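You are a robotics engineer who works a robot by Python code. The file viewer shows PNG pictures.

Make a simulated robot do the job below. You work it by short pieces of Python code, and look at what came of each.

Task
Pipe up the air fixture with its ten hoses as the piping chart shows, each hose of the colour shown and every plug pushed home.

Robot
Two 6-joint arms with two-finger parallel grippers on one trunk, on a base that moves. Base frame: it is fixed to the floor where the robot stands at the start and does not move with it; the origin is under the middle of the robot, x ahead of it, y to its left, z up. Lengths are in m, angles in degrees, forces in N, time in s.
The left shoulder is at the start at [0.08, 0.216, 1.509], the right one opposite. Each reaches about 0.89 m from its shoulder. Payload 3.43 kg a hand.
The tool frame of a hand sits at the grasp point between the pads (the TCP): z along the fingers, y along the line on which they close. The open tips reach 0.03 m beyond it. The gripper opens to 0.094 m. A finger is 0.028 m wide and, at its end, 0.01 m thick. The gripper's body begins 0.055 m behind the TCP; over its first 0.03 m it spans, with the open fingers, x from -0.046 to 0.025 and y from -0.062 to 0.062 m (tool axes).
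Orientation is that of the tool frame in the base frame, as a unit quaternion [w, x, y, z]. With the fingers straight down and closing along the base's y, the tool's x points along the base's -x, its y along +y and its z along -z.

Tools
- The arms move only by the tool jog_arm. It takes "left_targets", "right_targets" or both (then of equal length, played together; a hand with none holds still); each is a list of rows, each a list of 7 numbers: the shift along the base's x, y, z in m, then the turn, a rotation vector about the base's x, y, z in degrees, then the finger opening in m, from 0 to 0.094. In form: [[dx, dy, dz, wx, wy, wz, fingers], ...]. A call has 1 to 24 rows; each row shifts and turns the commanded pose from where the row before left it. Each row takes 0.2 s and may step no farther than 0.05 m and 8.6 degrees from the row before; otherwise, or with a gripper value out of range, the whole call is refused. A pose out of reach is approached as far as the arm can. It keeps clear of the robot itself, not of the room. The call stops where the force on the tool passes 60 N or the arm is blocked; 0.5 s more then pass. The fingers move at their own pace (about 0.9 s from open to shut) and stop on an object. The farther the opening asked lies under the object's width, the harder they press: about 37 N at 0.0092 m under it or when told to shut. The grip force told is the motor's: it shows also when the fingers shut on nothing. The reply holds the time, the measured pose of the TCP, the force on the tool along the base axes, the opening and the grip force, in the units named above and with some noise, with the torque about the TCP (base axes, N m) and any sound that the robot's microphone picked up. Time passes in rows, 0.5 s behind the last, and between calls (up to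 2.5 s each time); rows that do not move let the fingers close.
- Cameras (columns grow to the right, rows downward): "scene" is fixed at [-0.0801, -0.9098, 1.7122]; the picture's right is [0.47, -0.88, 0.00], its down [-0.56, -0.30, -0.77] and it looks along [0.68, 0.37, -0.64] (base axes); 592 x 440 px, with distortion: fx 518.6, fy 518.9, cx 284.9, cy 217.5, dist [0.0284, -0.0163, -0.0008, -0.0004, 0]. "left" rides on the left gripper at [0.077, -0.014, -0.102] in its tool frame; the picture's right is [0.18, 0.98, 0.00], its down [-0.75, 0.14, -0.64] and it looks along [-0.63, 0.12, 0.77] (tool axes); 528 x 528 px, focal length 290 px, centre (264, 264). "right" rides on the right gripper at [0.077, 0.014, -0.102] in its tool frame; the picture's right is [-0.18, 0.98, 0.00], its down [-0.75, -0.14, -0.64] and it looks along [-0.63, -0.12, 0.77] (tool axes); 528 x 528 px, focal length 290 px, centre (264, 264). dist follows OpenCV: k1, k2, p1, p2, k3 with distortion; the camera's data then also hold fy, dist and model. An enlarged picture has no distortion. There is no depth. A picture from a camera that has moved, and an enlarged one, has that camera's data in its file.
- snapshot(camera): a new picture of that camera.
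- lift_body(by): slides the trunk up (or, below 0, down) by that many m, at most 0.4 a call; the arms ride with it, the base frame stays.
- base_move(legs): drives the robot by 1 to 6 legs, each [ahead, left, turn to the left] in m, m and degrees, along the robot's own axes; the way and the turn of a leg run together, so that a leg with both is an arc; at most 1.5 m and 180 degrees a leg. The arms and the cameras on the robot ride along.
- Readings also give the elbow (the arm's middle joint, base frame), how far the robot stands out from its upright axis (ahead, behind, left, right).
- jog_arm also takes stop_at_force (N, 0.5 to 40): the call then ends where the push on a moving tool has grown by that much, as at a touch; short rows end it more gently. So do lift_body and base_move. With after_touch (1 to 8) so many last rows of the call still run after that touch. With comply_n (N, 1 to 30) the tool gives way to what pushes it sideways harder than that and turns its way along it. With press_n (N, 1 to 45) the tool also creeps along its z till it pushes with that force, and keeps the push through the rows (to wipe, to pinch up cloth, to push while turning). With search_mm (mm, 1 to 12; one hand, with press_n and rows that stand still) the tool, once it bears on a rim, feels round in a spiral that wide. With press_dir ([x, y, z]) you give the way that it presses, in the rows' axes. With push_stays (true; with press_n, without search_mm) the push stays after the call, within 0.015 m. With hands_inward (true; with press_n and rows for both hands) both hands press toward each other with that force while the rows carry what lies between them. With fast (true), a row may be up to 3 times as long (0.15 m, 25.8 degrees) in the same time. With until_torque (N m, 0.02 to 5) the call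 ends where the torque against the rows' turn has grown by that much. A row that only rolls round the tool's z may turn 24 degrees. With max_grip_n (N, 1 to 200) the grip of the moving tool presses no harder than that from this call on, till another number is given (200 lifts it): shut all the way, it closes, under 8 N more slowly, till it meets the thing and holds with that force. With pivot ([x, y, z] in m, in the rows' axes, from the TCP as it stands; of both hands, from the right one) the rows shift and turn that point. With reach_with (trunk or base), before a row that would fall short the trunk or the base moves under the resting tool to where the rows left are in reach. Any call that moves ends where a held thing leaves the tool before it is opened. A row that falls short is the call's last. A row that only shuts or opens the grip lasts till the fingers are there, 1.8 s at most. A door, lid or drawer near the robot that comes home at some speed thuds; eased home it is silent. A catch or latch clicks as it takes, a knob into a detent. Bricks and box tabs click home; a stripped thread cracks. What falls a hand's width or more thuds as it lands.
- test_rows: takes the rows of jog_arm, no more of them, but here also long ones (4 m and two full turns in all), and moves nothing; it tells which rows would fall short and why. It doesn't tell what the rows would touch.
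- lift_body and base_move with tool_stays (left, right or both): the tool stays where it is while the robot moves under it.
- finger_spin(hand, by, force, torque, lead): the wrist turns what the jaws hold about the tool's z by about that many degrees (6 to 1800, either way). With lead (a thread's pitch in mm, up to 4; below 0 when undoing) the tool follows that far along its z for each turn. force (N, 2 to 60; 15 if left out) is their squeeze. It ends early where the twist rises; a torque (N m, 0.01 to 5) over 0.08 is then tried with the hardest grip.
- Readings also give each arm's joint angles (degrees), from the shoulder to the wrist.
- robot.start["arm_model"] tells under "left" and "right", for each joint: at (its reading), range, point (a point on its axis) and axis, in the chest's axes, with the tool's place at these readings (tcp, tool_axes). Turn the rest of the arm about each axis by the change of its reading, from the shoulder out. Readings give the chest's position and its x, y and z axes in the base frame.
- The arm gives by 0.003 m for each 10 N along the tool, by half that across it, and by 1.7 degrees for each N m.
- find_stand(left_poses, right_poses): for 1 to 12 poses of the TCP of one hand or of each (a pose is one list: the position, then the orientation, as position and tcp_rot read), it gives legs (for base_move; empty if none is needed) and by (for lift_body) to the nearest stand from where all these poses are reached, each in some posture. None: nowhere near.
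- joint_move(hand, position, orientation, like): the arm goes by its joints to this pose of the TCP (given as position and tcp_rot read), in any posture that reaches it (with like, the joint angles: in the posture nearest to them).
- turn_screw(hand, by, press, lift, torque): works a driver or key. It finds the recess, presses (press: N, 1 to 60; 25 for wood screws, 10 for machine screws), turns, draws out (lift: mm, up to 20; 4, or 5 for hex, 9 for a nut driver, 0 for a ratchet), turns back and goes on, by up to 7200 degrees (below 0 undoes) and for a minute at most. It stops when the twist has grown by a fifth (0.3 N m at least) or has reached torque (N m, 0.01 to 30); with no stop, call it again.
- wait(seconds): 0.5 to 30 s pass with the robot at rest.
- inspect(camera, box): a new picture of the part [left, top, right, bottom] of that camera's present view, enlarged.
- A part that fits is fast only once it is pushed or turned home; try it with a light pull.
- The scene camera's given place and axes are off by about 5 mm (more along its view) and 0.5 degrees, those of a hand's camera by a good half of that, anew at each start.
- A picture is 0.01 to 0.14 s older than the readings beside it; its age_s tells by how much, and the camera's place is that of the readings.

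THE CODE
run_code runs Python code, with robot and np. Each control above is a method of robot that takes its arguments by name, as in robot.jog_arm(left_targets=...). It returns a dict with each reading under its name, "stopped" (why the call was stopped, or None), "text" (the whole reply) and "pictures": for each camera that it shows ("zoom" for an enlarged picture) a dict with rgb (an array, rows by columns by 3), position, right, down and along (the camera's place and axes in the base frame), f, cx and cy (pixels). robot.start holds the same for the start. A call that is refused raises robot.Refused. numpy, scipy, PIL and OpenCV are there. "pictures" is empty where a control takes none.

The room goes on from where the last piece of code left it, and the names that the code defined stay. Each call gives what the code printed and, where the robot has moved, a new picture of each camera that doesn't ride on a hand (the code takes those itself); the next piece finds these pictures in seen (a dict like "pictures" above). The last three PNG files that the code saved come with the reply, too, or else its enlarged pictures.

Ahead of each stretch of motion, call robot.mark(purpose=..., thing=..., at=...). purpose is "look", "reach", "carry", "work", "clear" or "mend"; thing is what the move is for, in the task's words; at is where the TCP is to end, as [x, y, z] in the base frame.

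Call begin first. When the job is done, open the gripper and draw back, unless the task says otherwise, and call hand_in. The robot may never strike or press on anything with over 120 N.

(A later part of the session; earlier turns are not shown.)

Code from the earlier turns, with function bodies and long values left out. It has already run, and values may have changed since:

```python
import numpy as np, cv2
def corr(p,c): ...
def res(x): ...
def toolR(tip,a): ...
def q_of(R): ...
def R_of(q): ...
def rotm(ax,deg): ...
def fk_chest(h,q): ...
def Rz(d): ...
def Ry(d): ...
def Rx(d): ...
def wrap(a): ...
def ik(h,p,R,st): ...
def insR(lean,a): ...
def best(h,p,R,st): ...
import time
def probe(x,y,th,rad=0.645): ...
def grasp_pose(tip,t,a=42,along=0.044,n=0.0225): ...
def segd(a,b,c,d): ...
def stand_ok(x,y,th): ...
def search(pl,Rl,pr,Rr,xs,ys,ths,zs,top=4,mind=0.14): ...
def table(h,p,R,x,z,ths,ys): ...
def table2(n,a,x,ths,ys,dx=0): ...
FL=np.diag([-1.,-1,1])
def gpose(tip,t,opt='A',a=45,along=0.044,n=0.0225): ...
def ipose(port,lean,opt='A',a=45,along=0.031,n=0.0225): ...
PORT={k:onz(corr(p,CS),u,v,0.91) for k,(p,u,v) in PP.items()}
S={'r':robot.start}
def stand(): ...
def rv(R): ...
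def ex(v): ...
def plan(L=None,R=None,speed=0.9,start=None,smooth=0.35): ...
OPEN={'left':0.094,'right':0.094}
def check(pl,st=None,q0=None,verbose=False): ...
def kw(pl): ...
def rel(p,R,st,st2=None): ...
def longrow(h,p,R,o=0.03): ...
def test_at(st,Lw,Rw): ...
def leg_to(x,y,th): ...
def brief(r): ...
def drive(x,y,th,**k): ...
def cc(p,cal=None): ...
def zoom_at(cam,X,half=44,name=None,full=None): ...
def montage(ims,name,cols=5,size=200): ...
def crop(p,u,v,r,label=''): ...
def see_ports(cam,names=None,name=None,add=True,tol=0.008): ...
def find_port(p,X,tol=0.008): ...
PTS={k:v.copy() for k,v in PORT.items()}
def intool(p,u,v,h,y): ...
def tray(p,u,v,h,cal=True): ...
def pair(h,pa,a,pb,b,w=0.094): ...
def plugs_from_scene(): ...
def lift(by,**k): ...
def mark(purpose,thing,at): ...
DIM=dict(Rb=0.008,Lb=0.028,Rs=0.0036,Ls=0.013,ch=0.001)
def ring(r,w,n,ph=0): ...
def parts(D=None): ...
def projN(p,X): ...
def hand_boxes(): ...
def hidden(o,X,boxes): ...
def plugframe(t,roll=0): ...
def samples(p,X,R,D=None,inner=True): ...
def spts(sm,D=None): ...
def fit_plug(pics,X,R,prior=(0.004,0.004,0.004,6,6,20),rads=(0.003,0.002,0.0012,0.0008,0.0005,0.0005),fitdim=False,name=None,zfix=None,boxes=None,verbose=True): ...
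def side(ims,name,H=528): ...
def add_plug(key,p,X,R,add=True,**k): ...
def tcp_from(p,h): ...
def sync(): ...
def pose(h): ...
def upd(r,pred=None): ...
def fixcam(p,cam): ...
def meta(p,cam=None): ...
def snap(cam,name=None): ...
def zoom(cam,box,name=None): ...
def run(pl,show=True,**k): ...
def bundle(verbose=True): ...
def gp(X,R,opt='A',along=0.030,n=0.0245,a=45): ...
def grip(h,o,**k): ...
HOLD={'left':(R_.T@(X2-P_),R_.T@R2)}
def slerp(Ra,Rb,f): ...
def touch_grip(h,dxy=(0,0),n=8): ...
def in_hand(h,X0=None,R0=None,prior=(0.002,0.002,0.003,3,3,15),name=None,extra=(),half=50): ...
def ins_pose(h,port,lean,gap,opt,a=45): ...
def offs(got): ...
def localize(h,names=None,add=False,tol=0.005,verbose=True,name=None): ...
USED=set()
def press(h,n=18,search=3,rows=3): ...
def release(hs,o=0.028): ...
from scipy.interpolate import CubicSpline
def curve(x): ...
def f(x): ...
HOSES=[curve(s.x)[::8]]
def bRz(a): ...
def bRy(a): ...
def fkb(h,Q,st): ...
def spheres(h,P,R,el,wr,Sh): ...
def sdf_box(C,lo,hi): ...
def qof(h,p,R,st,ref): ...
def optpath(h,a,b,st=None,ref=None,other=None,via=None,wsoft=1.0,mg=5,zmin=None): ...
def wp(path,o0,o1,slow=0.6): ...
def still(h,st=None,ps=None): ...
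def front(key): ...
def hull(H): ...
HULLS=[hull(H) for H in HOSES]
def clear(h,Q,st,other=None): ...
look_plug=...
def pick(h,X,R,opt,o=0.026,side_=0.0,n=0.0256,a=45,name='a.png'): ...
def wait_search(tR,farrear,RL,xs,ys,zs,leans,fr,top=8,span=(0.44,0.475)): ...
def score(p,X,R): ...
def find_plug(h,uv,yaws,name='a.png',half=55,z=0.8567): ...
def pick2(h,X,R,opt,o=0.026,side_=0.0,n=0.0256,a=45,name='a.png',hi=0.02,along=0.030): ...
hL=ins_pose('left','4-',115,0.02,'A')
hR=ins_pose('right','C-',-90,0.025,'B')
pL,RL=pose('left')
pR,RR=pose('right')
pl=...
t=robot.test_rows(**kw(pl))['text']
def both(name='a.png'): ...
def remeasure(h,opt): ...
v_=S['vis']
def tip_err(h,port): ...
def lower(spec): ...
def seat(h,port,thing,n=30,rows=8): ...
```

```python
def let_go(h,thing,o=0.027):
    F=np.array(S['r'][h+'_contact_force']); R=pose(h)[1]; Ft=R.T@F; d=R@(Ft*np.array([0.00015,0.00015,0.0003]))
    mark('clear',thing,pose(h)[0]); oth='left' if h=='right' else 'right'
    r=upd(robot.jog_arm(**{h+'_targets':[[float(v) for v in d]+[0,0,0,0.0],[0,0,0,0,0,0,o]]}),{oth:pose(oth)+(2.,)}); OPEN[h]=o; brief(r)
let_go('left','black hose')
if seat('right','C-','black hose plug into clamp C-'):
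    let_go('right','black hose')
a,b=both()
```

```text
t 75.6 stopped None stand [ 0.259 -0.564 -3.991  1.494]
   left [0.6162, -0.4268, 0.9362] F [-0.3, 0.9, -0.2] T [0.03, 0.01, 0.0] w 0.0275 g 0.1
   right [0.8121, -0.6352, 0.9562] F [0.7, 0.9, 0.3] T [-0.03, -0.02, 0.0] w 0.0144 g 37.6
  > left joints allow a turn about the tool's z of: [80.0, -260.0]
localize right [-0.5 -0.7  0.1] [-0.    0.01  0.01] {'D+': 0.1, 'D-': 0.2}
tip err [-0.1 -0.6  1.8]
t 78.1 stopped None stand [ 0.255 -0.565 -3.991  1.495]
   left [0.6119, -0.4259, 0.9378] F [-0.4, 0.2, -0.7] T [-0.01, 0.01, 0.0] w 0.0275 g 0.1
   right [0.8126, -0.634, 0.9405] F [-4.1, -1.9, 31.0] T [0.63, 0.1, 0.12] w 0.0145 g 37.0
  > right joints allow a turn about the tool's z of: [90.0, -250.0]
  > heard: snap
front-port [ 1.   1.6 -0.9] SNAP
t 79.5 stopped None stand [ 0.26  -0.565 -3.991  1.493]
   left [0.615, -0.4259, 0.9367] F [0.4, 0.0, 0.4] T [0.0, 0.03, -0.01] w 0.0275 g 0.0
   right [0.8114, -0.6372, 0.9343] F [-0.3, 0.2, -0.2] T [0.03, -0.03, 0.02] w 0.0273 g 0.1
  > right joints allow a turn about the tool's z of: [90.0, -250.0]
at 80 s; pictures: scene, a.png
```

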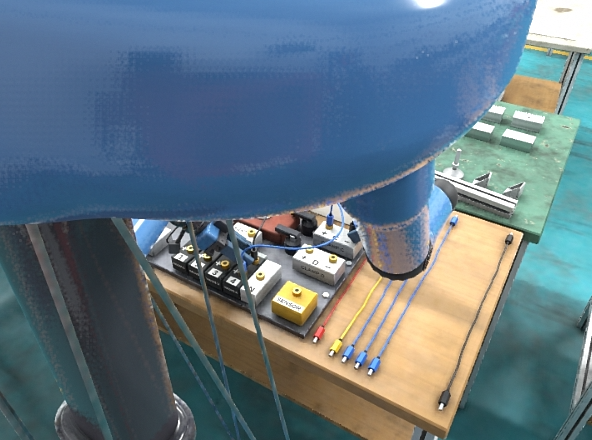

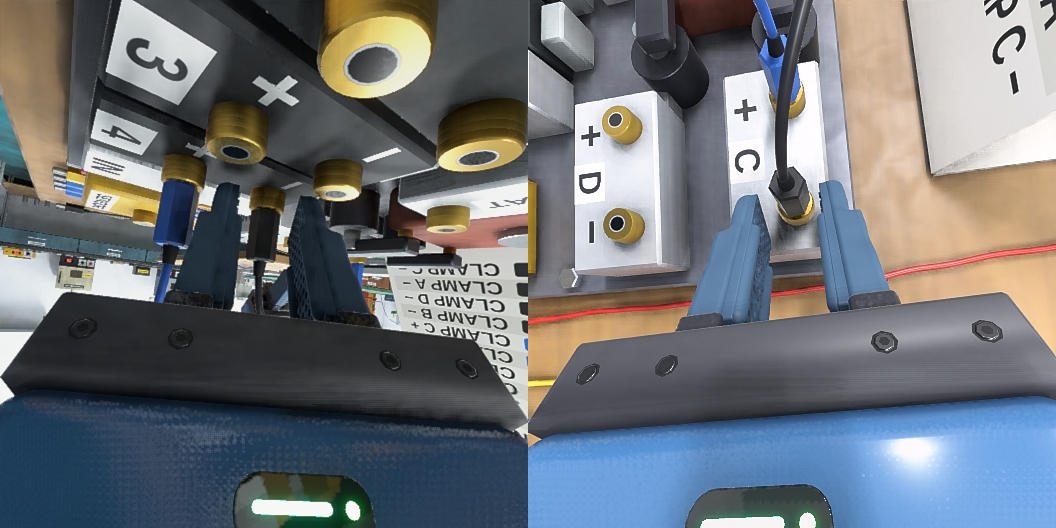

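```python
def let_go(h,thing,o=0.027):
    F=np.array(S['r'][h+'_contact_force']); R=pose(h)[1]; Ft=R.T@F; d=R@(Ft*np.array([0.00033,0.00033,0.00048]))
    mark('clear',thing,pose(h)[0]); oth='left' if h=='right' else 'right'
    r=upd(robot.jog_arm(**{h+'_targets':[[float(v) for v in d]+[0,0,0,0.0],[0,0,0,0,0,0,o]]}),{oth:pose(oth)+(30.,)}); OPEN[h]=o; brief(r)
def addhose(K):
    K=np.array(K,float); H=CubicSpline(np.linspace(0,1,len(K)),K)(np.linspace(0,1,50)); HOSES.append(H); HULLS.append(hull(H))
addhose([[.628,-.452,.948],[.645,-.44,1.0],[.72,-.40,1.04],[.8,-.43,1.04],[.825,-.53,1.02],[.812,-.609,.948]])
def out_and_to(tl,tr,oL=0.026,oR=0.028,via=None,back=0.035,viaR=None):
    pL,RL=pose('left'); pR,RR=pose('right'); a=(pL-back*RL[:,2]+[0,0,0.012],RL); b=(pR-back*RR[:,2]+[0,0,0.012],RR)
    pr_,spr,_=optpath('right',b,tr,via=viaR); pl_,spl,_=optpath('left',a,tl,other=spr,via=via)
    pl=plan(L=[a+(OPEN['left'],0.5)]+wp(pl_,OPEN['left'],oL),R=[b+(OPEN['right'],0.5)]+wp(pr_,OPEN['right'],oR)); check(pl); t=robot.test_rows(**{k:v[:24] for k,v in kw(pl).items()})['text']; print(t)
    print(np.round([np.r_[a[0],b[0]] for a,b in zip(pl['left'][1],pl['right'][1])][::2],3)); return pl
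stP=(0.32,-0.565,-7,1.435)
g,Rg=gp(*front('b3n'),n=0.0255); gf,Rgf=gp(*front('b3f'),'B',n=0.0255)
print(best('left',g,Rg,stP),best('right',gf,Rgf,stP))
tl=rel(g+[0,0,0.03],Rg,stP); tr=rel(np.array([0.80,-1.12,1.0]),Rz(-25)@Rgf,stP); print(tl[0],tr[0])
pl=out_and_to(tl,tr,oL=0.022,via=[(0.55,[0.52,-0.56,1.02],0.05)])
```

```text
10.38823645600425 24.15271903556338
[ 0.49808755 -0.76465518  0.9706    ] [ 0.76817254 -1.0936375   1.0584    ]
right clear: hard 0.071 soft 0.010 trunk 0.290 other 1.000 mid [[0.81, -0.74, 0.98], [0.8, -0.81, 0.99], [0.8, -0.88, 1.0], [0.79, -0.96, 1.02], [0.78, -1.03, 1.04]]
left clear: hard 0.045 soft 0.012 trunk 0.093 other 0.070 mid [[0.57, -0.43, 1.03], [0.54, -0.47, 1.05], [0.52, -0.54, 1.03], [0.5, -0.63, 0.99], [0.5, -0.7, 0.97]]
left 17 rows; margins [34, 29, 25, 21, 16, 12, 9, 10, 9, 7, 6, 5, 5, 5, 4, 5, 5, 5] max jump 15 end q [ -51.   25.    0.   59.   38. -110.   60.]
right 17 rows; margins [29, 29, 26, 23, 21, 19, 18, 19, 19, 21, 24, 27, 31, 35, 40, 44, 47, 46] max jump 7 end q [ 34.   8.   0. 101.  10. -64. -14.]
arm gap [0.29, 0.31, 0.33, 0.36, 0.39, 0.4, 0.38, 0.36, 0.33, 0.31, 0.29, 0.26, 0.24, 0.22, 0.21, 0.21, 0.2, 0.2]
left hand would fall short: row 1, 2 (row 1: the arm would meet the robot's body; short by 0.013 m and 0.0 degrees; no clear posture reaches the last pose from here; it does with the base 0.071 m ahead and -0.071 to the left; it does with the tool turned by [-21.0, 0.0, 21.0] degrees about the base axes; with reach_with the robot looks for a place from which the rows are in reach)
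[[ 0.615 -0.426  0.936  0.812 -0.636  0.935]
 [ 0.6   -0.41   0.978  0.812 -0.67   0.967]
 [ 0.573 -0.427  1.025  0.81  -0.728  0.976]
 [ 0.545 -0.463  1.048  0.806 -0.793  0.984]
 [ 0.524 -0.516  1.037  0.801 -0.857  0.994]
 [ 0.509 -0.583  1.01   0.794 -0.92   1.006]
 [ 0.499 -0.651  0.984  0.786 -0.981  1.022]
 [ 0.497 -0.71   0.969  0.778 -1.036  1.038]
 [ 0.498 -0.751  0.968  0.772 -1.078  1.052]]
at 80 s; pictures: scene
```

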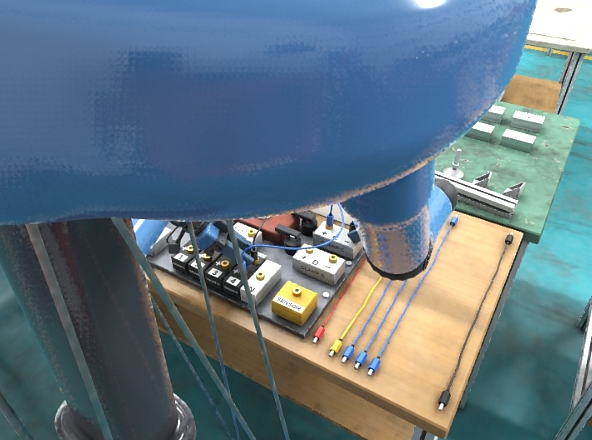

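```python
def out_and_to(tl,tr,oL=0.026,oR=0.028,via=None,back=0.035,viaR=None,yawL=0,yawR=0,up=0.012):
    pL,RL=pose('left'); pR,RR=pose('right'); a=(pL-back*Rz(yawL/2)@RL[:,2]+[0,0,up],Rz(yawL)@RL); b=(pR-back*Rz(yawR/2)@RR[:,2]+[0,0,up],Rz(yawR)@RR)
    pr_,spr,_=optpath('right',b,tr,via=viaR); pl_,spl,_=optpath('left',a,tl,other=spr,via=via)
    pl=plan(L=[a+(OPEN['left'],0.5)]+wp(pl_,OPEN['left'],oL),R=[b+(OPEN['right'],0.5)]+wp(pr_,OPEN['right'],oR)); check(pl); t=robot.test_rows(**{k:v[:24] for k,v in kw(pl).items()})['text']; print(t); S['ok']='every row' in t
    print(np.round([np.r_[a[0],b[0]] for a,b in zip(pl['left'][1],pl['right'][1])][::2],3)); return pl
pL,RL=pose('left')
for yaw in(0,8,14,20):
    for up in (0.012,0.025):
        a=(pL-0.032*Rz(yaw/2)@RL[:,2]+[0,0,up],Rz(yaw)@RL); print(yaw,up,robot.test_rows(**kw(plan(L=[a+(0.027,0.5)])))['text'][:110],qof('left',*a,stand(),np.array(S['r']['left_joint angles'])).round())
```

```text
0 0.012 left hand would fall short: row 1, 2 (row 1: the arm would meet the robot's body; short by 0.012 m and 0.0 deg [ 28. -24.   0. 114.  46. -89. -89.]
0 0.025 left hand would fall short: row 1, 2, 3 (row 1: the arm would meet the robot's body; short by 0.005 m and 0.0  [ 28. -24.   0. 117.  46. -91. -88.]
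8 0.012 left hand would fall short: row 1, 2 (row 1: the arm would meet the robot's body; short by 0.014 m and 3.0 deg [ 27. -27.   0. 116.  46. -82. -84.]
8 0.025 left hand would fall short: row 1, 2, 3 (row 1: the arm would meet the robot's body; short by 0.009 m and 1.0  [ 27. -28.   0. 119.  45. -84. -83.]
14 0.012 left hand would fall short: row 1, 2, 3, 4 (row 1: the arm would meet the robot's body; short by 0.005 m and 2 [ 26. -30.   0. 118.  45. -76. -80.]
14 0.025 left hand would fall short: row 1, 2, 3, 4 (row 1: the arm would meet the robot's body; short by 0.006 m and 2 [ 26. -30.   0. 120.  45. -78. -79.]
20 0.012 left hand would fall short: row 2, 3, 4, 5 (row 2: the arm would meet the robot's body; short by 0.008 m and 4 [ 24. -32.   0. 119.  44. -70. -75.]
20 0.025 left hand would fall short: row 1, 2, 3, 4, 5 (row 1: the arm would meet the robot's body; short by 0.004 m an [ 24. -33.   0. 122.  43. -71. -73.]
at 80 s; pictures: scene
```

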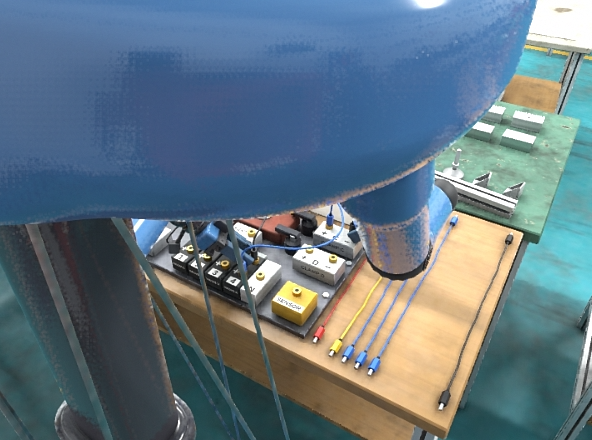

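```python
_clear=clear
def clear(h,Q,st,other=None):
    P,R,hard,soft,trunk,oth,sp=_clear(h,Q,st,other); el=sp[0][:,12]; e=(el-[st[0],st[1],0])@Rz(st[2]); s=1 if h=='left' else -1
    de=np.hypot(np.maximum(e[:,0]-0.0,0),s*e[:,1])-0.17
    return P,R,hard,soft,np.c_[trunk,de],oth,sp
def retreat(h,back=0.035,up=0.012,pitch=0,yaw=0):
    p,R=pose(h); l=-R[:,2]*[1,1,0]; l/=np.linalg.norm(l); R2=Rz(yaw)@ex(np.cross(l,[0,0,1.])*np.radians(pitch))@R
    return p-back*R[:,2]+[0,0,up],R2
def out_and_to(a,b,tl,tr,oL=0.026,oR=0.028,via=None,viaR=None):
    pr_,spr,_=optpath('right',b,tr,via=viaR); pl_,spl,_=optpath('left',a,tl,other=spr,via=via)
    pl=plan(L=[a+(OPEN['left'],0.6)]+wp(pl_,OPEN['left'],oL),R=[b+(OPEN['right'],0.6)]+wp(pr_,OPEN['right'],oR)); check(pl); t=robot.test_rows(**{k:v[:24] for k,v in kw(pl).items()})['text']; print(t); S['ok']='every row' in t
    print(np.round([np.r_[a[0],b[0]] for a,b in zip(pl['left'][1],pl['right'][1])][::2],3)); return pl
a=retreat('left',0.04,0.005,pitch=13,yaw=3); print(a[1][:,2],qof('left',*a,stand(),np.array(S['r']['left_joint angles'])).round())
pl=out_and_to(a,retreat('right'),tl,tr,oL=0.022,via=[(0.55,[0.52,-0.56,1.02],0.05)])
```

```text
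[ 0.25864082 -0.47971995 -0.83843526] [ 19. -25.   0. 120.  32. -87. -77.]
right clear: hard 0.071 soft 0.010 trunk 0.133 other 1.000 mid [[0.81, -0.74, 0.98], [0.8, -0.81, 0.99], [0.8, -0.88, 1.0], [0.79, -0.96, 1.02], [0.78, -1.03, 1.04]]
left clear: hard 0.046 soft 0.013 trunk 0.007 other 0.070 mid [[0.57, -0.43, 1.03], [0.54, -0.48, 1.05], [0.52, -0.54, 1.03], [0.51, -0.62, 1.0], [0.5, -0.7, 0.97]]
left 17 rows; margins [34, 32, 29, 24, 17, 12, 9, 8, 6, 5, 5, 5, 5, 4, 4, 5, 5, 5] max jump 14 end q [ -51.   25.    0.   59.   38. -110.   60.]
right 17 rows; margins [29, 30, 27, 24, 22, 20, 19, 18, 19, 20, 23, 26, 30, 34, 39, 44, 47, 46] max jump 8 end q [ 34.   8.   0. 101.  10. -64. -14.]
arm gap [0.29, 0.31, 0.32, 0.34, 0.37, 0.39, 0.39, 0.37, 0.34, 0.32, 0.29, 0.27, 0.25, 0.23, 0.22, 0.21, 0.21, 0.2]
every row is in reach
[[ 0.615 -0.426  0.936  0.812 -0.636  0.935]
 [ 0.605 -0.409  0.964  0.812 -0.658  0.961]
 [ 0.584 -0.419  1.01   0.811 -0.707  0.974]
 [ 0.554 -0.453  1.045  0.807 -0.775  0.981]
 [ 0.53  -0.504  1.043  0.802 -0.842  0.991]
 [ 0.516 -0.57   1.019  0.795 -0.908  1.004]
 [ 0.506 -0.641  0.992  0.787 -0.973  1.019]
 [ 0.501 -0.707  0.973  0.779 -1.033  1.037]
 [ 0.499 -0.75   0.968  0.772 -1.077  1.052]]
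at 80 s; pictures: scene
```

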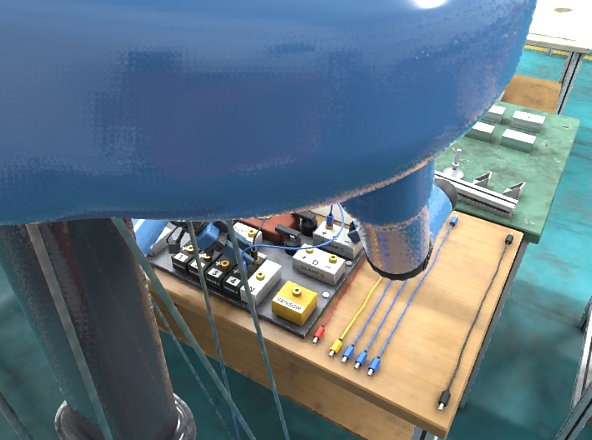

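```python
mark('reach','blue hose',g)
r=run(pl,show=False)
if not r['stopped']:
    zs=zoom('scene',[170,170,390,335],'c.png')
    drive(*stP[:3]); lift(stP[3]-stand()[3])
    X,R=look_plug('left',*front('b3n')); print(pose('left')[0],g); w1=snap('left'); w2=zoom('left',[250,160,350,260]); side([w1['rgb'],w2['rgb']],'b.png')
```

```text
t 85.7 stopped None stand [ 0.322 -0.565 -7.054  1.494]
   left [0.549, -0.7788, 0.97] F [-0.5, 0.4, 0.6] T [0.01, 0.02, 0.02] w 0.0229 g 0.2
   right [0.8016, -1.121, 1.0565] F [0.1, 0.5, -0.1] T [-0.01, 0.01, 0.0] w 0.0273 g 0.2
t 87.0 stopped None stand [ 0.321 -0.564 -7.06   1.436]
   left [0.5469, -0.7781, 0.9113] F [1.5, -1.1, 1.0] T [0.0, 0.04, 0.0] w 0.0229 g 0.1
   right [0.7998, -1.1217, 0.9981] F [0.9, 0.7, -0.3] T [0.0, -0.02, -0.02] w 0.0273 g 0.0
fit [ 0.5171 -0.7753  0.8567] axis [-0.999  0.05   0.003] shift(plug axes) [-0.4 -0.   0.5] [-0.1  0.3 -0.3] sd [0.03 0.05 0.07] [0.5 0.1 0.6] inl [(205, 0.92)] 
[ 0.54687854 -0.77741137  0.91113375] [ 0.5475571  -0.77729334  0.8822    ]
at 87 s; pictures: scene, c.png, a.png, b.png
```

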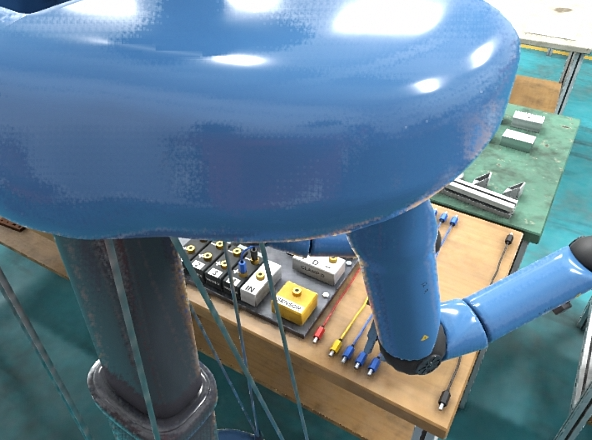

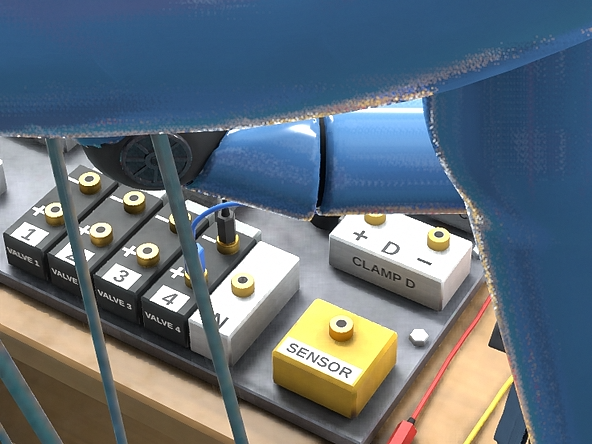

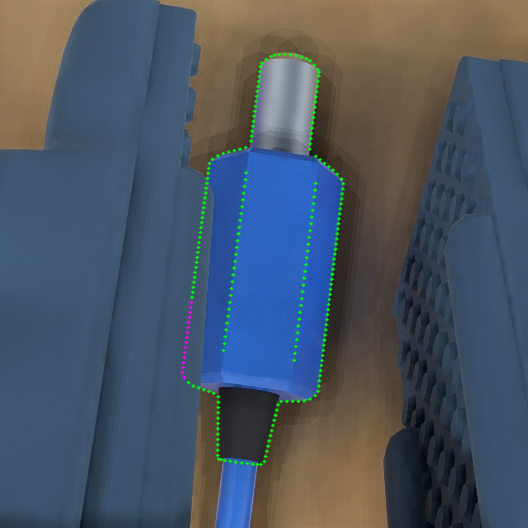

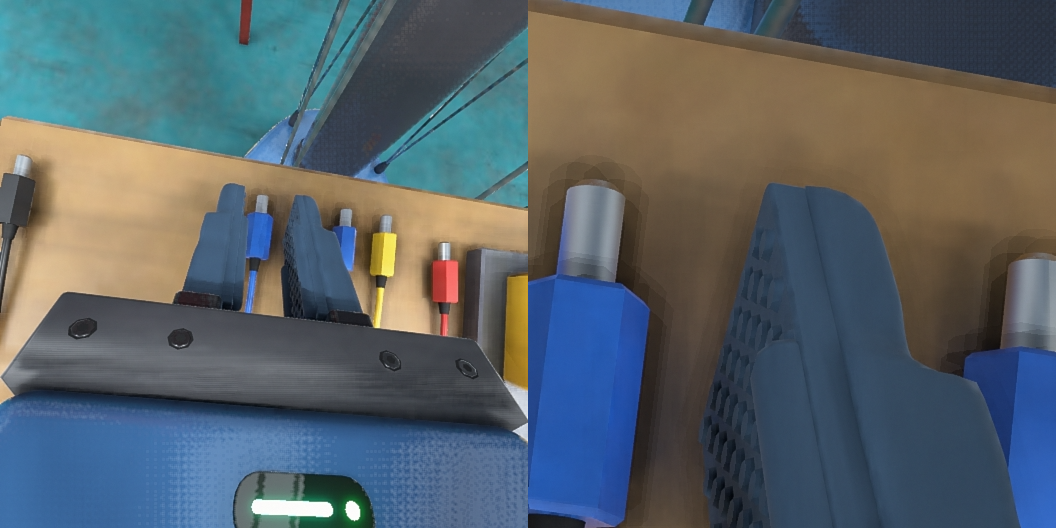

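```python
for uv in[(240,184),(279,187),(310,191),(335,215),(355,275),(370,325),(381,358),(452,383),(232,350)]:
    o,d=tray(w2,*uv,'left'); print(uv,((o+d*(0.014-o[0])/d[0])*1e3).round(1))
print(S['r']['left_width'],PTS['b2n']-PTS['b3n'],PTS['b1n']-PTS['b2n'],PTS['yeln']-PTS['b1n'])
```

```text
(240, 184) [14.  11.9 28.4]
(279, 187) [14.  15.6 29.1]
(310, 191) [14.  18.6 29.4]
(335, 215) [14.  20.4 25.4]
(355, 275) [14.  20.7 14.8]
(370, 325) [14.  20.8  6.9]
(381, 358) [14.  20.9  2.1]
(452, 383) [14.  26.3  0. ]
(232, 350) [14.   8.8 -0.2]
0.0229 [0.00137846 0.02751296 0.        ] [ 1.59697752e-03  2.73655626e-02 -1.39235139e-05] [1.16454821e-03 2.77005117e-02 1.32977396e-05]
at 87 s; pictures: none, as the robot has not moved
```

```python
pick2('left',X,R,'A',o=0.022,side_=-0.0022); w1=snap('left','b.png')
```

```text
t 88.6 stopped None stand [ 0.321 -0.564 -7.06   1.436]
   left [0.5494, -0.7797, 0.8814] F [0.4, 0.7, -0.4] T [0.03, 0.02, 0.03] w 0.0229 g 0.1
   right [0.7996, -1.1219, 0.9976] F [-0.7, -0.2, -0.7] T [0.01, 0.0, 0.01] w 0.0273 g 0.1
  > left joints allow a turn about the tool's z of: [220.0, -110.0]
   est left [ 0.5481 -0.7796  0.8818] err [ 1.1 -0.7 -0.5] [-0.    0.09 -0.14]
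fit [ 0.517  -0.7749  0.8566] axis [-0.999  0.048  0.001] shift(plug axes) [-0.3 -0.1  0.2] [0.1 0.1 0.2] sd [0.05 0.31 0.1 ] [0.7 0.1 0.5] inl [(264, 0.92)] 
t 89.4 stopped None stand [ 0.321 -0.564 -7.06   1.436]
   left [0.5491, -0.7798, 0.8824] F [-0.6, 0.1, 0.0] T [0.02, 0.02, 0.02] w 0.0145 g 37.2
   right [0.7996, -1.1219, 0.9976] F [-0.1, 0.6, 0.2] T [0.0, -0.03, 0.0] w 0.0273 g 0.0
  > left joints allow a turn about the tool's z of: [220.0, -110.0]
fit [ 0.5178 -0.7782  0.8566] axis [-0.999  0.05   0.012] shift(plug axes) [-0.   0.1 -1. ] [-0.5 -0.  -0.2] sd [0.06 0.39 0.12] [1.  0.3 0.9] inl [(124, 0.92)] 
in tool left [0.0034 0.     0.0393] axis [0.714 0.001 0.7  ] u [-0.01 -1.    0.01]
at 89 s; pictures: scene, a.png, b.png
```

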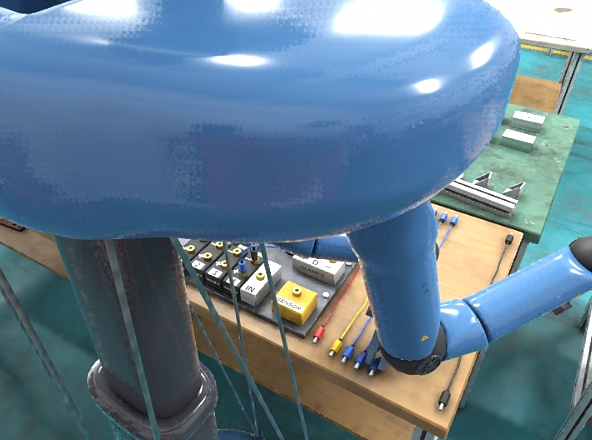

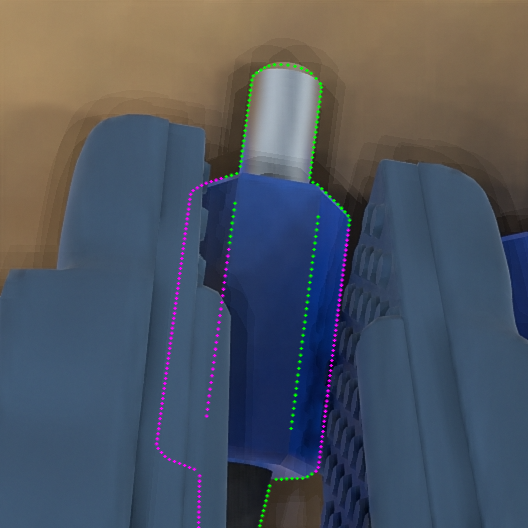

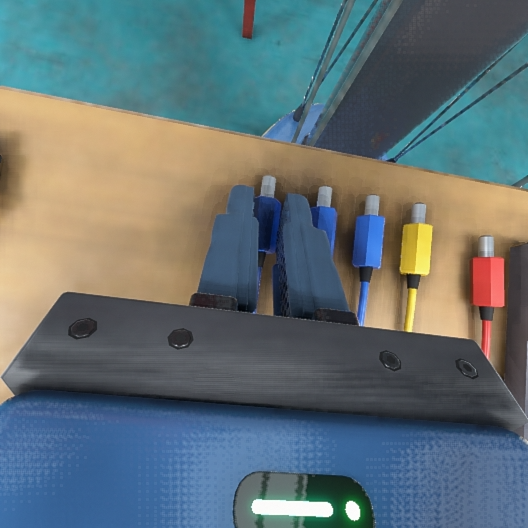

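```python
pL,RL=pose('left'); Xf,Rf_=front('b3f'); tR=(gf+[-0.01,0,0.04],Rgf)
out=wait_search(tR,Xf-0.0355*Rf_[:,2],RL,np.arange(0.62,0.74,0.02),np.arange(-0.71,-0.6,0.02),np.arange(0.99,1.1,0.02),(100,120,140),(0.7,0.8,0.9),span=(0.41,0.45),top=12)
```

```text
0.042 [ 0.62 -0.65  1.05] 120 0.9 soft 0.012 oth 0.075 trunk 0.094 span 0.449 [-47. -16.   0. 138.   4. -85.   1.]
0.04 [ 0.62 -0.67  1.01] 120 0.9 soft 0.012 oth 0.060 trunk 0.095 span 0.428 [-50. -16.   0. 130.   2. -78.   3.]
0.038 [ 0.64 -0.63  1.07] 140 0.9 soft 0.008 oth 0.084 trunk 0.089 span 0.445 [-51. -14.   0. 140. -10. -91.  18.]
0.037 [ 0.66 -0.61  1.07] 140 0.9 soft 0.011 oth 0.109 trunk 0.087 span 0.437 [-43. -15.   0. 141.  -6. -91.  13.]
0.037 [ 0.62 -0.67  1.03] 120 0.9 soft 0.013 oth 0.057 trunk 0.091 span 0.436 [-50. -14.   0. 133.   2. -82.   3.]
0.035 [ 0.64 -0.67  1.01] 120 0.9 soft 0.006 oth 0.065 trunk 0.085 span 0.410 [-46. -14.   0. 128.   5. -78.  -0.]
0.035 [ 0.62 -0.67  1.05] 120 0.9 soft 0.015 oth 0.056 trunk 0.085 span 0.444 [-50. -13.   0. 135.   2. -86.   3.]
0.033 [ 0.64 -0.63  1.07] 120 0.9 soft 0.008 oth 0.094 trunk 0.083 span 0.448 [-40. -14.   0. 141.   8. -90.  -4.]
0.033 [ 0.64 -0.65  1.05] 120 0.9 soft 0.009 oth 0.080 trunk 0.083 span 0.432 [-43. -14.   0. 136.   6. -86.  -2.]
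0.033 [ 0.64 -0.65  1.05] 140 0.9 soft 0.003 oth 0.064 trunk 0.086 span 0.429 [-53. -13.   0. 135. -12. -88.  21.]
0.031 [ 0.62 -0.67  1.01] 100 0.9 soft 0.011 oth 0.074 trunk 0.081 span 0.434 [-40. -14.   0. 128.  20. -82. -22.]
0.031 [ 0.64 -0.67  1.03] 120 0.9 soft 0.006 oth 0.062 trunk 0.081 span 0.418 [-46. -12.   0. 131.   5. -82.  -0.]
at 89 s; pictures: none, as the robot has not moved
```

```python
def to_wait(wL,tR,oR=0.024,thing='hose',go=True,via=None):
    pL,RL=pose('left')
    pl_,spl,_=optpath('left',(pL,RL),wL,via=via or [(0.17,pL+[0.012,0.003,0.03],0.005)]); pr_,spr,_=optpath('right',pose('right'),tR,other=spl)
    pl=plan(L=wp(pl_,0,0),R=wp(pr_,OPEN['right'],oR)); check(pl); t=robot.test_rows(**kw(pl))['text']; print(t)
    if 'every row' in t and go:
        mark('reach',thing,tR[0]-[0,0,0.04]); r=run(pl); both()
    return pl
pl=to_wait((np.array([0.645,-0.64,1.055]),slerp(RL,insR(125,45),0.88)),tR,thing='blue hose')
```

```text
left clear: hard 0.021 soft -0.004 trunk 0.022 other 1.000 mid [[0.56, -0.78, 0.91], [0.58, -0.77, 0.94], [0.59, -0.75, 0.97], [0.61, -0.73, 0.99], [0.63, -0.7, 1.02]]
right clear: hard 0.051 soft 0.088 trunk 0.134 other 0.045 mid [[0.84, -1.08, 0.99], [0.88, -1.04, 0.97], [0.92, -1.0, 0.96], [0.95, -0.95, 0.95], [0.98, -0.88, 0.94]]
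left 12 rows; margins [11, 9, 7, 6, 5, 6, 6, 8, 10, 13, 17, 14, 10] max jump 11 end q [-43. -13.   0. 137.   3. -89.   3.]
right 12 rows; margins [47, 49, 51, 54, 56, 57, 59, 57, 54, 51, 47, 43, 39] max jump 4 end q [ -6.  24.   0.  63.  -3. -42.   4.]
arm gap [0.22, 0.2, 0.18, 0.16, 0.15, 0.15, 0.15, 0.14, 0.15, 0.15, 0.15, 0.16, 0.16]
every row is in reach
t 92.7 stopped None stand [ 0.321 -0.564 -7.06   1.436]
   left [0.6458, -0.6404, 1.0562] F [0.0, -0.1, 0.2] T [0.02, 0.0, -0.03] w 0.0144 g 37.0
   right [1.0148, -0.8024, 0.9207] F [0.1, 0.3, -0.2] T [0.03, 0.0, 0.01] w 0.0243 g 0.2
  > left joints allow a turn about the tool's z of: [170.0, -170.0]
  > right joints allow a turn about the tool's z of: [170.0, -170.0]
   est left [ 0.6457 -0.6405  1.0557] err [ 0.7 -0.5  0.7] [-0.04  0.05 -0.04]
   est right [ 1.0147 -0.8015  0.9218] err [ 0.5  0.  -0.4] [-0.02 -0.03 -0.03]
at 93 s; pictures: scene, a.png
```

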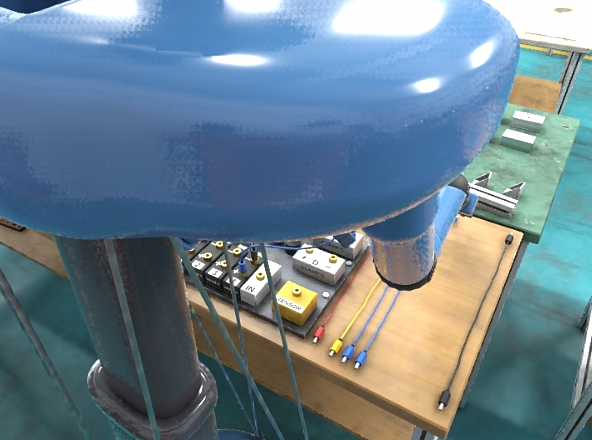

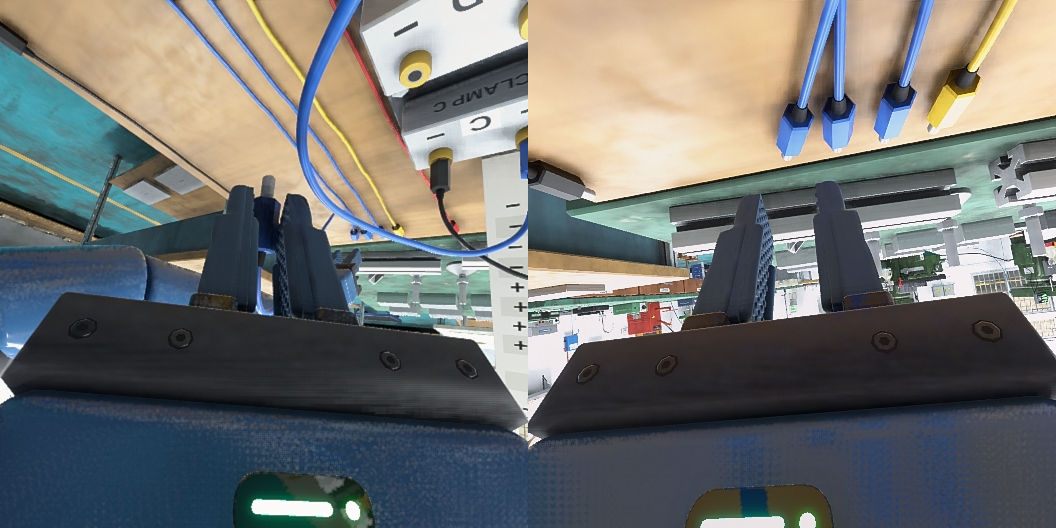

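```python
X,R=find_plug('right',(266,130),(-12,-20)); v_=S['vis']; X2,R2=find_plug('right',(310,121),(-3,-8)); side(v_+S['vis'],'a.png')
print(front('b2f')[0])
for w in(0,0.01,0.02,0.0275):
    q=X-w*R[:,2]; print(w,round(abs((q-X2)@R2[:,0])-0.016,4))
```

```text
[(36.7, -20.1), (36.7, -20.1)]
fit [ 1.0531 -0.8019  0.8567] axis [ 0.939 -0.344 -0.   ] shift(plug axes) [-0.  0. -0.] [-0. -0.  0.] sd [0.05 0.05 0.17] [0.3 0.2 0.5] inl [(166, 0.98)] 
[(35.5, -2.8), (35.5, -2.8)]
fit [ 1.056  -0.7748  0.8567] axis [ 0.999 -0.048  0.004] shift(plug axes) [-0.  0. -0.] [-0.1 -0.   0.1] sd [0.05 0.05 0.17] [0.3 0.2 0.6] inl [(168, 0.96)] 
[ 1.05554922 -0.77575459  0.8567    ]
0 0.0112
0.01 0.0082
0.02 0.0053
0.0275 0.003
at 93 s; pictures: a.png
```

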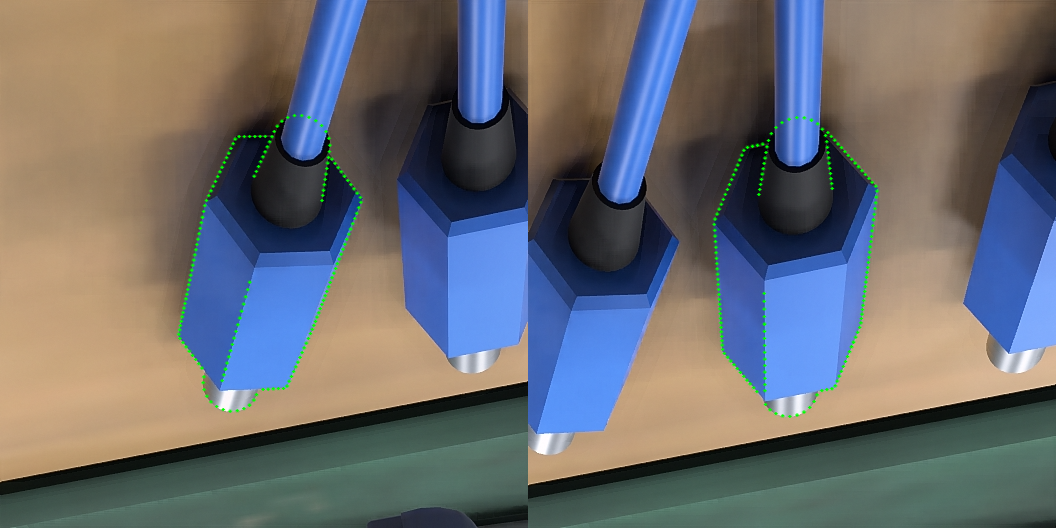

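```python
t=np.array([np.cos(np.radians(-5)),np.sin(np.radians(-5)),0]); Rg=toolR(t,45)@FL; t2=R2[:,2]*[1,1,0]; lft=np.cross([0,0,1.],t2)
def at(back,lat):  # TCP for the plug's front face `back` ahead of it, hand centre `lat` right of the neighbour's axis
    s_=(X-X2)@t2; return np.r_[(X2+(s_-back)*t2-lat*lft)[:2],0.8823]
o=0.030; lat0=0.0185+o/2
g0=at(0.0065,lat0); g1=at(0.031,lat0+0.002); print(g0,g1,best('right',g0,Rg,stand()))
pl=plan(R=[(g0+[0,0,0.02],Rg,o),(g0,Rg,o,0.2),(g1,Rg,o,0.14)],smooth=0.08); check(pl); t_=robot.test_rows(**kw(pl))['text']; print(t_)
if 'every row' in t_:
    r=run(pl); b=snap('right'); p=zoom_at('right',X-0.012*R[:,2],half=70); side([b['rgb'],p['rgb']],'a.png')
```

```text
[ 1.04625898 -0.80784818  0.8823    ] [ 1.0216913 -0.8086654  0.8823   ] 12.924494205135119
right 7 rows; margins [39, 22, 17, 14, 16, 19, 22, 25] max jump 16 end q [ -6.  28.   0.  50.  -5. -33.   7.]
every row is in reach
t 94.7 stopped None stand [ 0.322 -0.564 -7.06   1.436]
   left [0.6459, -0.6403, 1.0561] F [0.6, 0.4, 0.2] T [-0.02, -0.01, 0.0] w 0.0144 g 36.6
   right [1.02, -0.8093, 0.8834] F [-0.1, 0.6, -0.4] T [0.0, -0.01, 0.02] w 0.0304 g 0.0
  > right joints allow a turn about the tool's z of: [160.0, -180.0]
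   est right [ 1.0214 -0.8088  0.8826] err [-0.3 -0.1  0.3] [-0.05 -0.02  0.1 ]
at 95 s; pictures: scene, a.png
```

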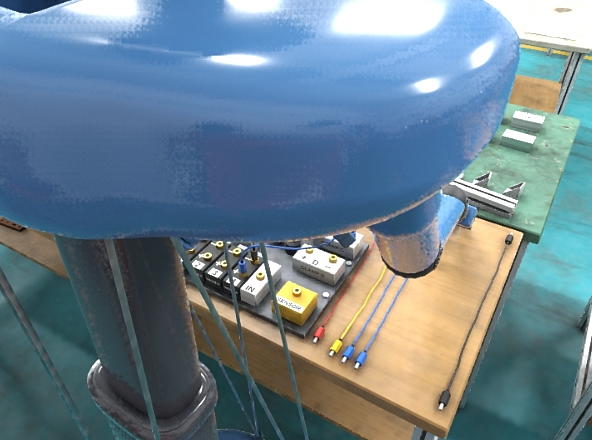

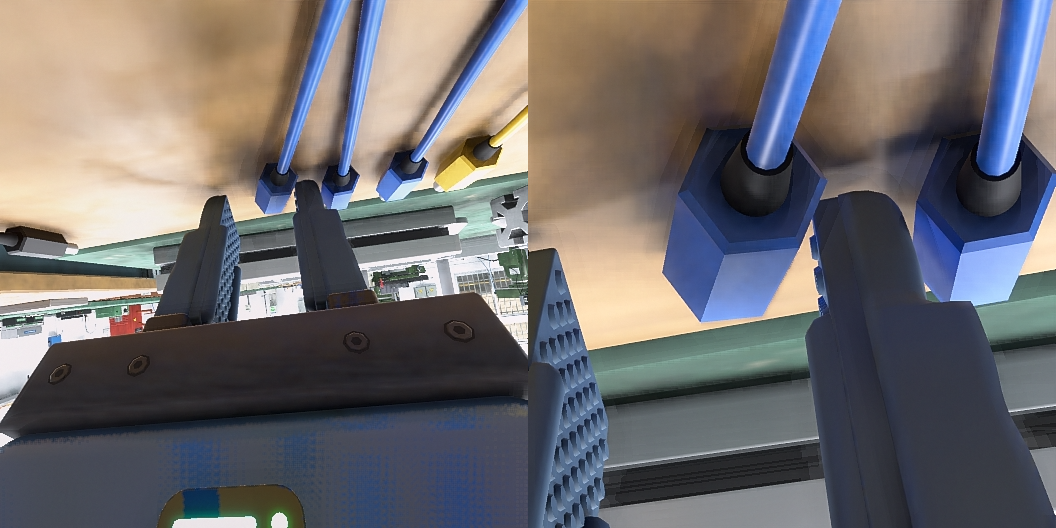

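```python
X,R=find_plug('right',(277,190),(-10,-18,-25)); P_,R_=pose('right'); print('ahead of TCP',(X-P_)@t,'lateral',(X-P_)@np.cross([0,0,1.],t),(X-0.0137*R[:,2]-P_)@np.cross([0,0,1.],t))
```

```text
[(33.6, -17.4), (33.6, -17.4), (33.6, -17.3)]
fit [ 1.0392 -0.8063  0.8567] axis [ 0.955 -0.296 -0.016] shift(plug axes) [-0.1 -0.  -0.6] [ 0.7  0.2 -0.1] sd [0.08 0.05 0.32] [0.3 0.2 0.5] inl [(169, 0.83)] 
ahead of TCP 0.017489686350822566 lateral 0.0040664359030646 0.006961203472496569
at 95 s; pictures: a.png
```

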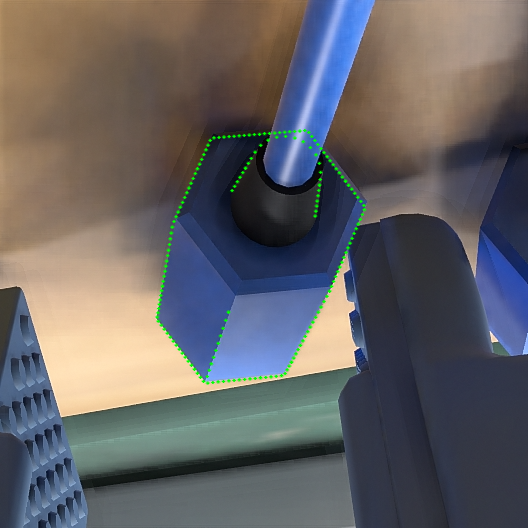

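```python
g1=P_+0.0022*lft-0.002*t+[0,0,0.003]; g2=P_+0.0034*lft-0.0125*t+[0,0,0.003]; g3=g2.copy(); g3[2]=0.8823
r=run(plan(R=[(g1,R_,o,0.1),(g2,R_,o,0.15),(g3,R_,o,0.1)],smooth=0.0))
p=zoom_at('right',X-0.012*R[:,2],half=55); X,R=fit_plug([p],X,R,zfix=0.8567,prior=(0.004,0.002,0.005,1,6,5),name='a.png'); P_,R_=pose('right'); print('ahead of TCP',(X-P_)@t,'lateral',(X-0.0137*R[:,2]-P_)@np.cross([0,0,1.],t))
```

```text
t 95.7 stopped None stand [ 0.321 -0.564 -7.06   1.436]
   left [0.6457, -0.6403, 1.0561] F [-1.0, 0.5, -0.1] T [0.01, -0.01, -0.01] w 0.0144 g 37.2
   right [1.0093, -0.8053, 0.8819] F [-0.3, 0.0, 0.5] T [0.02, 0.01, 0.0] w 0.0304 g 0.0
  > right joints allow a turn about the tool's z of: [160.0, -180.0]
   est right [ 1.0096 -0.8046  0.8822] err [ 0.4 -0.3 -0.1] [0.   0.01 0.02]
fit [ 1.0405 -0.8066  0.8567] axis [ 0.95  -0.311 -0.001] shift(plug axes) [0.  0.1 1.3] [-0.9 -0.9 -0.9] sd [0.08 0.05 0.33] [0.3 0.2 0.6] inl [(148, 0.91)] 
ahead of TCP 0.030984505568437837 lateral 0.0037751565057792666
at 96 s; pictures: scene, a.png
```

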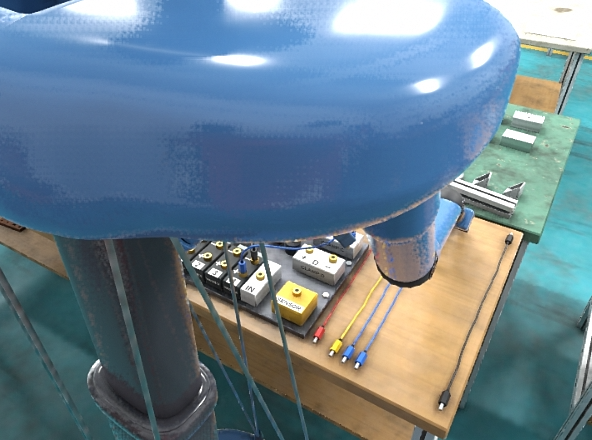

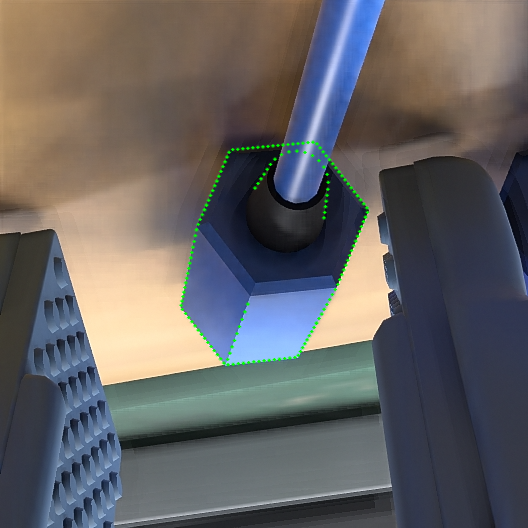

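```python
g,Rg=gp(X,R,'B',n=0.0256); Rg=slerp(R_,Rg,0.85); g=g-0.001*lft
pl=plan(R=[(g,Rg,0.019,0.4)]); pl['right'][0].append([0,0,0,0,0,0,0.0]); r=run(pl)
P_,R_=pose('right'); X0=P_+R_@np.array([-0.0037,0,0.039]); in_hand('right',X0,plugframe(-R_[:,0]*0.707+R_[:,2]*0.707),prior=(0.002,0.001,0.0015,2,5,15),name='a.png');
```

```text
t 98.1 stopped None stand [ 0.32  -0.565 -7.065  1.437]
   left [0.6459, -0.6415, 1.0562] F [0.3, -1.0, -0.5] T [0.01, -0.01, 0.02] w 0.0144 g 37.4
   right [1.012, -0.7987, 0.8824] F [0.0, -2.4, 2.6] T [-0.05, 0.0, 0.02] w 0.0144 g 37.0
  > right joints allow a turn about the tool's z of: [140.0, -200.0]
   est right [ 1.0121 -0.7983  0.8825] err [ 0.2 -0.   0.2] [-0.01 -0.05 -0.05]
fit [ 1.0406 -0.806   0.8566] axis [ 0.967 -0.254 -0.002] shift(plug axes) [ 0.6 -1.  -0.7] [0.2 1.5 0.1] sd [0.14 0.25 1.05] [0.6 0.2 0.7] inl [(97, 0.88)] 
in tool right [-0.0025  0.0006  0.0392] axis [-0.705  0.026  0.709] u [ 0.02  1.   -0.02]
at 98 s; pictures: scene, a.png
```

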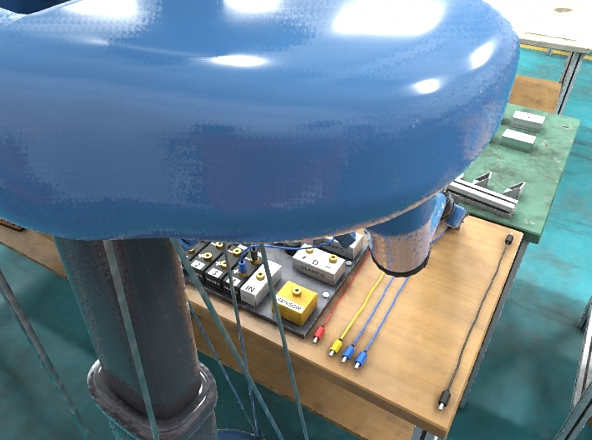

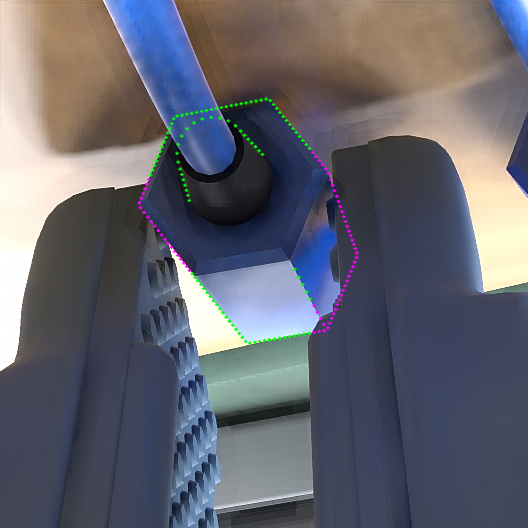

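```python
from scipy.optimize import minimize
NR=22; LR=0.467
def rod_energy(v,A_,RA,B_,RB,Lg,kt,tw0):
    # tangents of the segments are the unknowns; RA/RB: material frames (z along the rod) at the two ends
    T=v.reshape(-1,NR,3); T=T/np.linalg.norm(T,axis=-1,keepdims=True); n=len(T); ds=LR/NR
    TT=np.concatenate([np.tile(RA[:,2],(n,1,1)),T,np.tile(RB[:,2],(n,1,1))],1); d2=((TT[:,1:]-TT[:,:-1])**2).sum(-1); w=np.ones(NR+1); w[0]=w[-1]=2
    Eb=0.5*(d2*w).sum(1)/ds; X=A_+np.cumsum(T*ds,1); Eg=((X-T*ds/2)[...,2]).sum(1)*ds/Lg**3
    u=np.tile(RA[:,0],(n,1))
    for i in range(NR+1):
        a,b=TT[:,i],TT[:,i+1]; u=u-((u*b).sum(1)/(1+(a*b).sum(1)))[:,None]*(a+b)
    tw=np.arctan2(np.cross(u,RB[:,0])@RB[:,2],u@RB[:,0]); tw=tw0+(tw-tw0+np.pi)%(2*np.pi)-np.pi
    return Eb+Eg+0.5*kt*tw**2/LR+2e4*((X[:,-1]-B_)**2).sum(1)+2e4*(np.maximum(0,0.855-X[...,2])**2).sum(1),tw,X
def rod_solve(v,ends,Lg,kt,tw0):
    I=np.eye(NR*3)*1e-6
    def fg(v):
        E=rod_energy(np.vstack([v[None],v+I]),*ends,Lg,kt,tw0)[0]; return E[0],(E[1:]-E[0])/1e-6
    s=minimize(fg,v,jac=True,method='L-BFGS-B',options=dict(maxiter=150)); T=s.x.reshape(-1,3); v=(T/np.linalg.norm(T,axis=1,keepdims=True)).ravel()
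    E,tw,X=rod_energy(v,*ends,Lg,kt,tw0); return v,tw[0],np.vstack([ends[0],X[0]])
def rod_ends(L,R,optL='A',optR='B'):
    out=[]
    for (p,Rt),opt,sg in((L,optL,-1),(R,optR,1)):
        s=1 if opt=='A' else -1; ax=Rt@np.array([s*.707,0,.707]); ax/=np.linalg.norm(ax); up=Rt@np.array([s*.707,0,-.707]); up/=np.linalg.norm(up); z=sg*ax
        out+=[p+Rt@np.array([s*.0036,0,.0392])-0.0355*ax,np.stack([up,np.cross(z,up),z],1)]
    return out
def rod_run(WL,WR,Lg,kt=0.8,sub=4,v=None,tw=0.,**k):
    for i in range(len(WL)-1):
        for f_ in np.linspace(0,1,sub+1)[(0 if i==0 else 1):]:
            e=rod_ends(*[(W[i][0]*(1-f_)+W[i+1][0]*f_,slerp(W[i][1],W[i+1][1],f_)) for W in(WL,WR)],**k)
            if v is None: v=np.tile((e[2]-e[0])/np.linalg.norm(e[2]-e[0]),NR)+0.01*np.random.RandomState(0).randn(NR*3)
            v,tw,X=rod_solve(v,e,Lg,kt,tw)
    return X,tw,v
def ip(port,lean,opt,gap): 
    R=insR(lean,45); R=R if opt=='A' else R@FL; s=1 if opt=='A' else -1
    return PORT[port]+[0,0,0.0123+gap]-R@np.array([s*.0036,0,.0392]),R
Rn0=toolR([-1,0.05,0],45); Rf0=toolR([1,-0.04,0],45)@FL
A1=lambda p,R:(np.array(p),R)
def case1():
    a=A1([0.643,-0.595,1.103],Rz(8)@slerp(Rn0,insR(150,45),0.75)); b=A1([1.046,-0.71,0.985],Rz(8)@Rf0); hL=ip('4+',150,'A',.022); hR=ip('C+',-90,'B',.035)
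    return [a,(a[0]*.6+hL[0]*.4,slerp(a[1],hL[1],.4)),(hL[0]+[0,0,.04],slerp(a[1],hL[1],.9)),hL,ip('4+',150,'A',-.012)],[b,A1([.9,-.71,1.02],slerp(b[1],hR[1],.5)),(hR[0]+[0,-.03,.025],slerp(b[1],hR[1],.92)),hR,ip('C+',-90,'B',-.012)]
def case2():
    a=A1([0.603,-0.6275,1.121],Rz(11)@slerp(Rn0,insR(105,45),0.85)); b=A1([1.018,-0.74,0.994],Rz(11-18)@Rf0); hL=ip('4-',115,'A',.02); hR=ip('C-',-90,'B',.025)
    return [a,A1([.615,-.53,1.105],slerp(a[1],hL[1],.5)),(hL[0]+[0,0,.09],hL[1]),hL,ip('4-',115,'A',-.012)],[b,A1([.89,-.75,1.01],slerp(b[1],hR[1],.6)),(hR[0]+[.005,-.04,.02],slerp(b[1],hR[1],.95)),hR,ip('C-',-90,'B',-.012)]
t0=time.time()
for Lg in(0.07,0.09):
    for c in(case1,case2):
        X,tw,_=rod_run(*c(),Lg); print(Lg,c.__name__,round(np.degrees(tw)),X[3:-2:4].round(3).tolist(),round(time.time()-t0))
print(HOSES[0][7:-4:9].round(3).tolist())
```

```text
0.07 case1 23 [[0.626, -0.427, 0.963], [0.675, -0.41, 0.897], [0.744, -0.417, 0.853], [0.81, -0.449, 0.888], [0.823, -0.501, 0.952]] 0
0.07 case2 9 [[0.602, -0.495, 0.964], [0.593, -0.543, 0.897], [0.64, -0.592, 0.853], [0.707, -0.622, 0.888], [0.764, -0.621, 0.95]] 1
0.09 case1 38 [[0.571, -0.49, 0.99], [0.575, -0.568, 0.964], [0.634, -0.617, 0.934], [0.714, -0.616, 0.956], [0.783, -0.576, 0.98]] 1
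0.09 case2 37 [[0.604, -0.487, 0.99], [0.58, -0.561, 0.963], [0.621, -0.625, 0.933], [0.697, -0.647, 0.954], [0.774, -0.627, 0.98]] 2
[[0.584, -0.488, 1.001], [0.597, -0.571, 1.018], [0.655, -0.628, 1.028], [0.733, -0.61, 1.02], [0.799, -0.568, 1.005]]
at 98 s; pictures: none, as the robot has not moved
```

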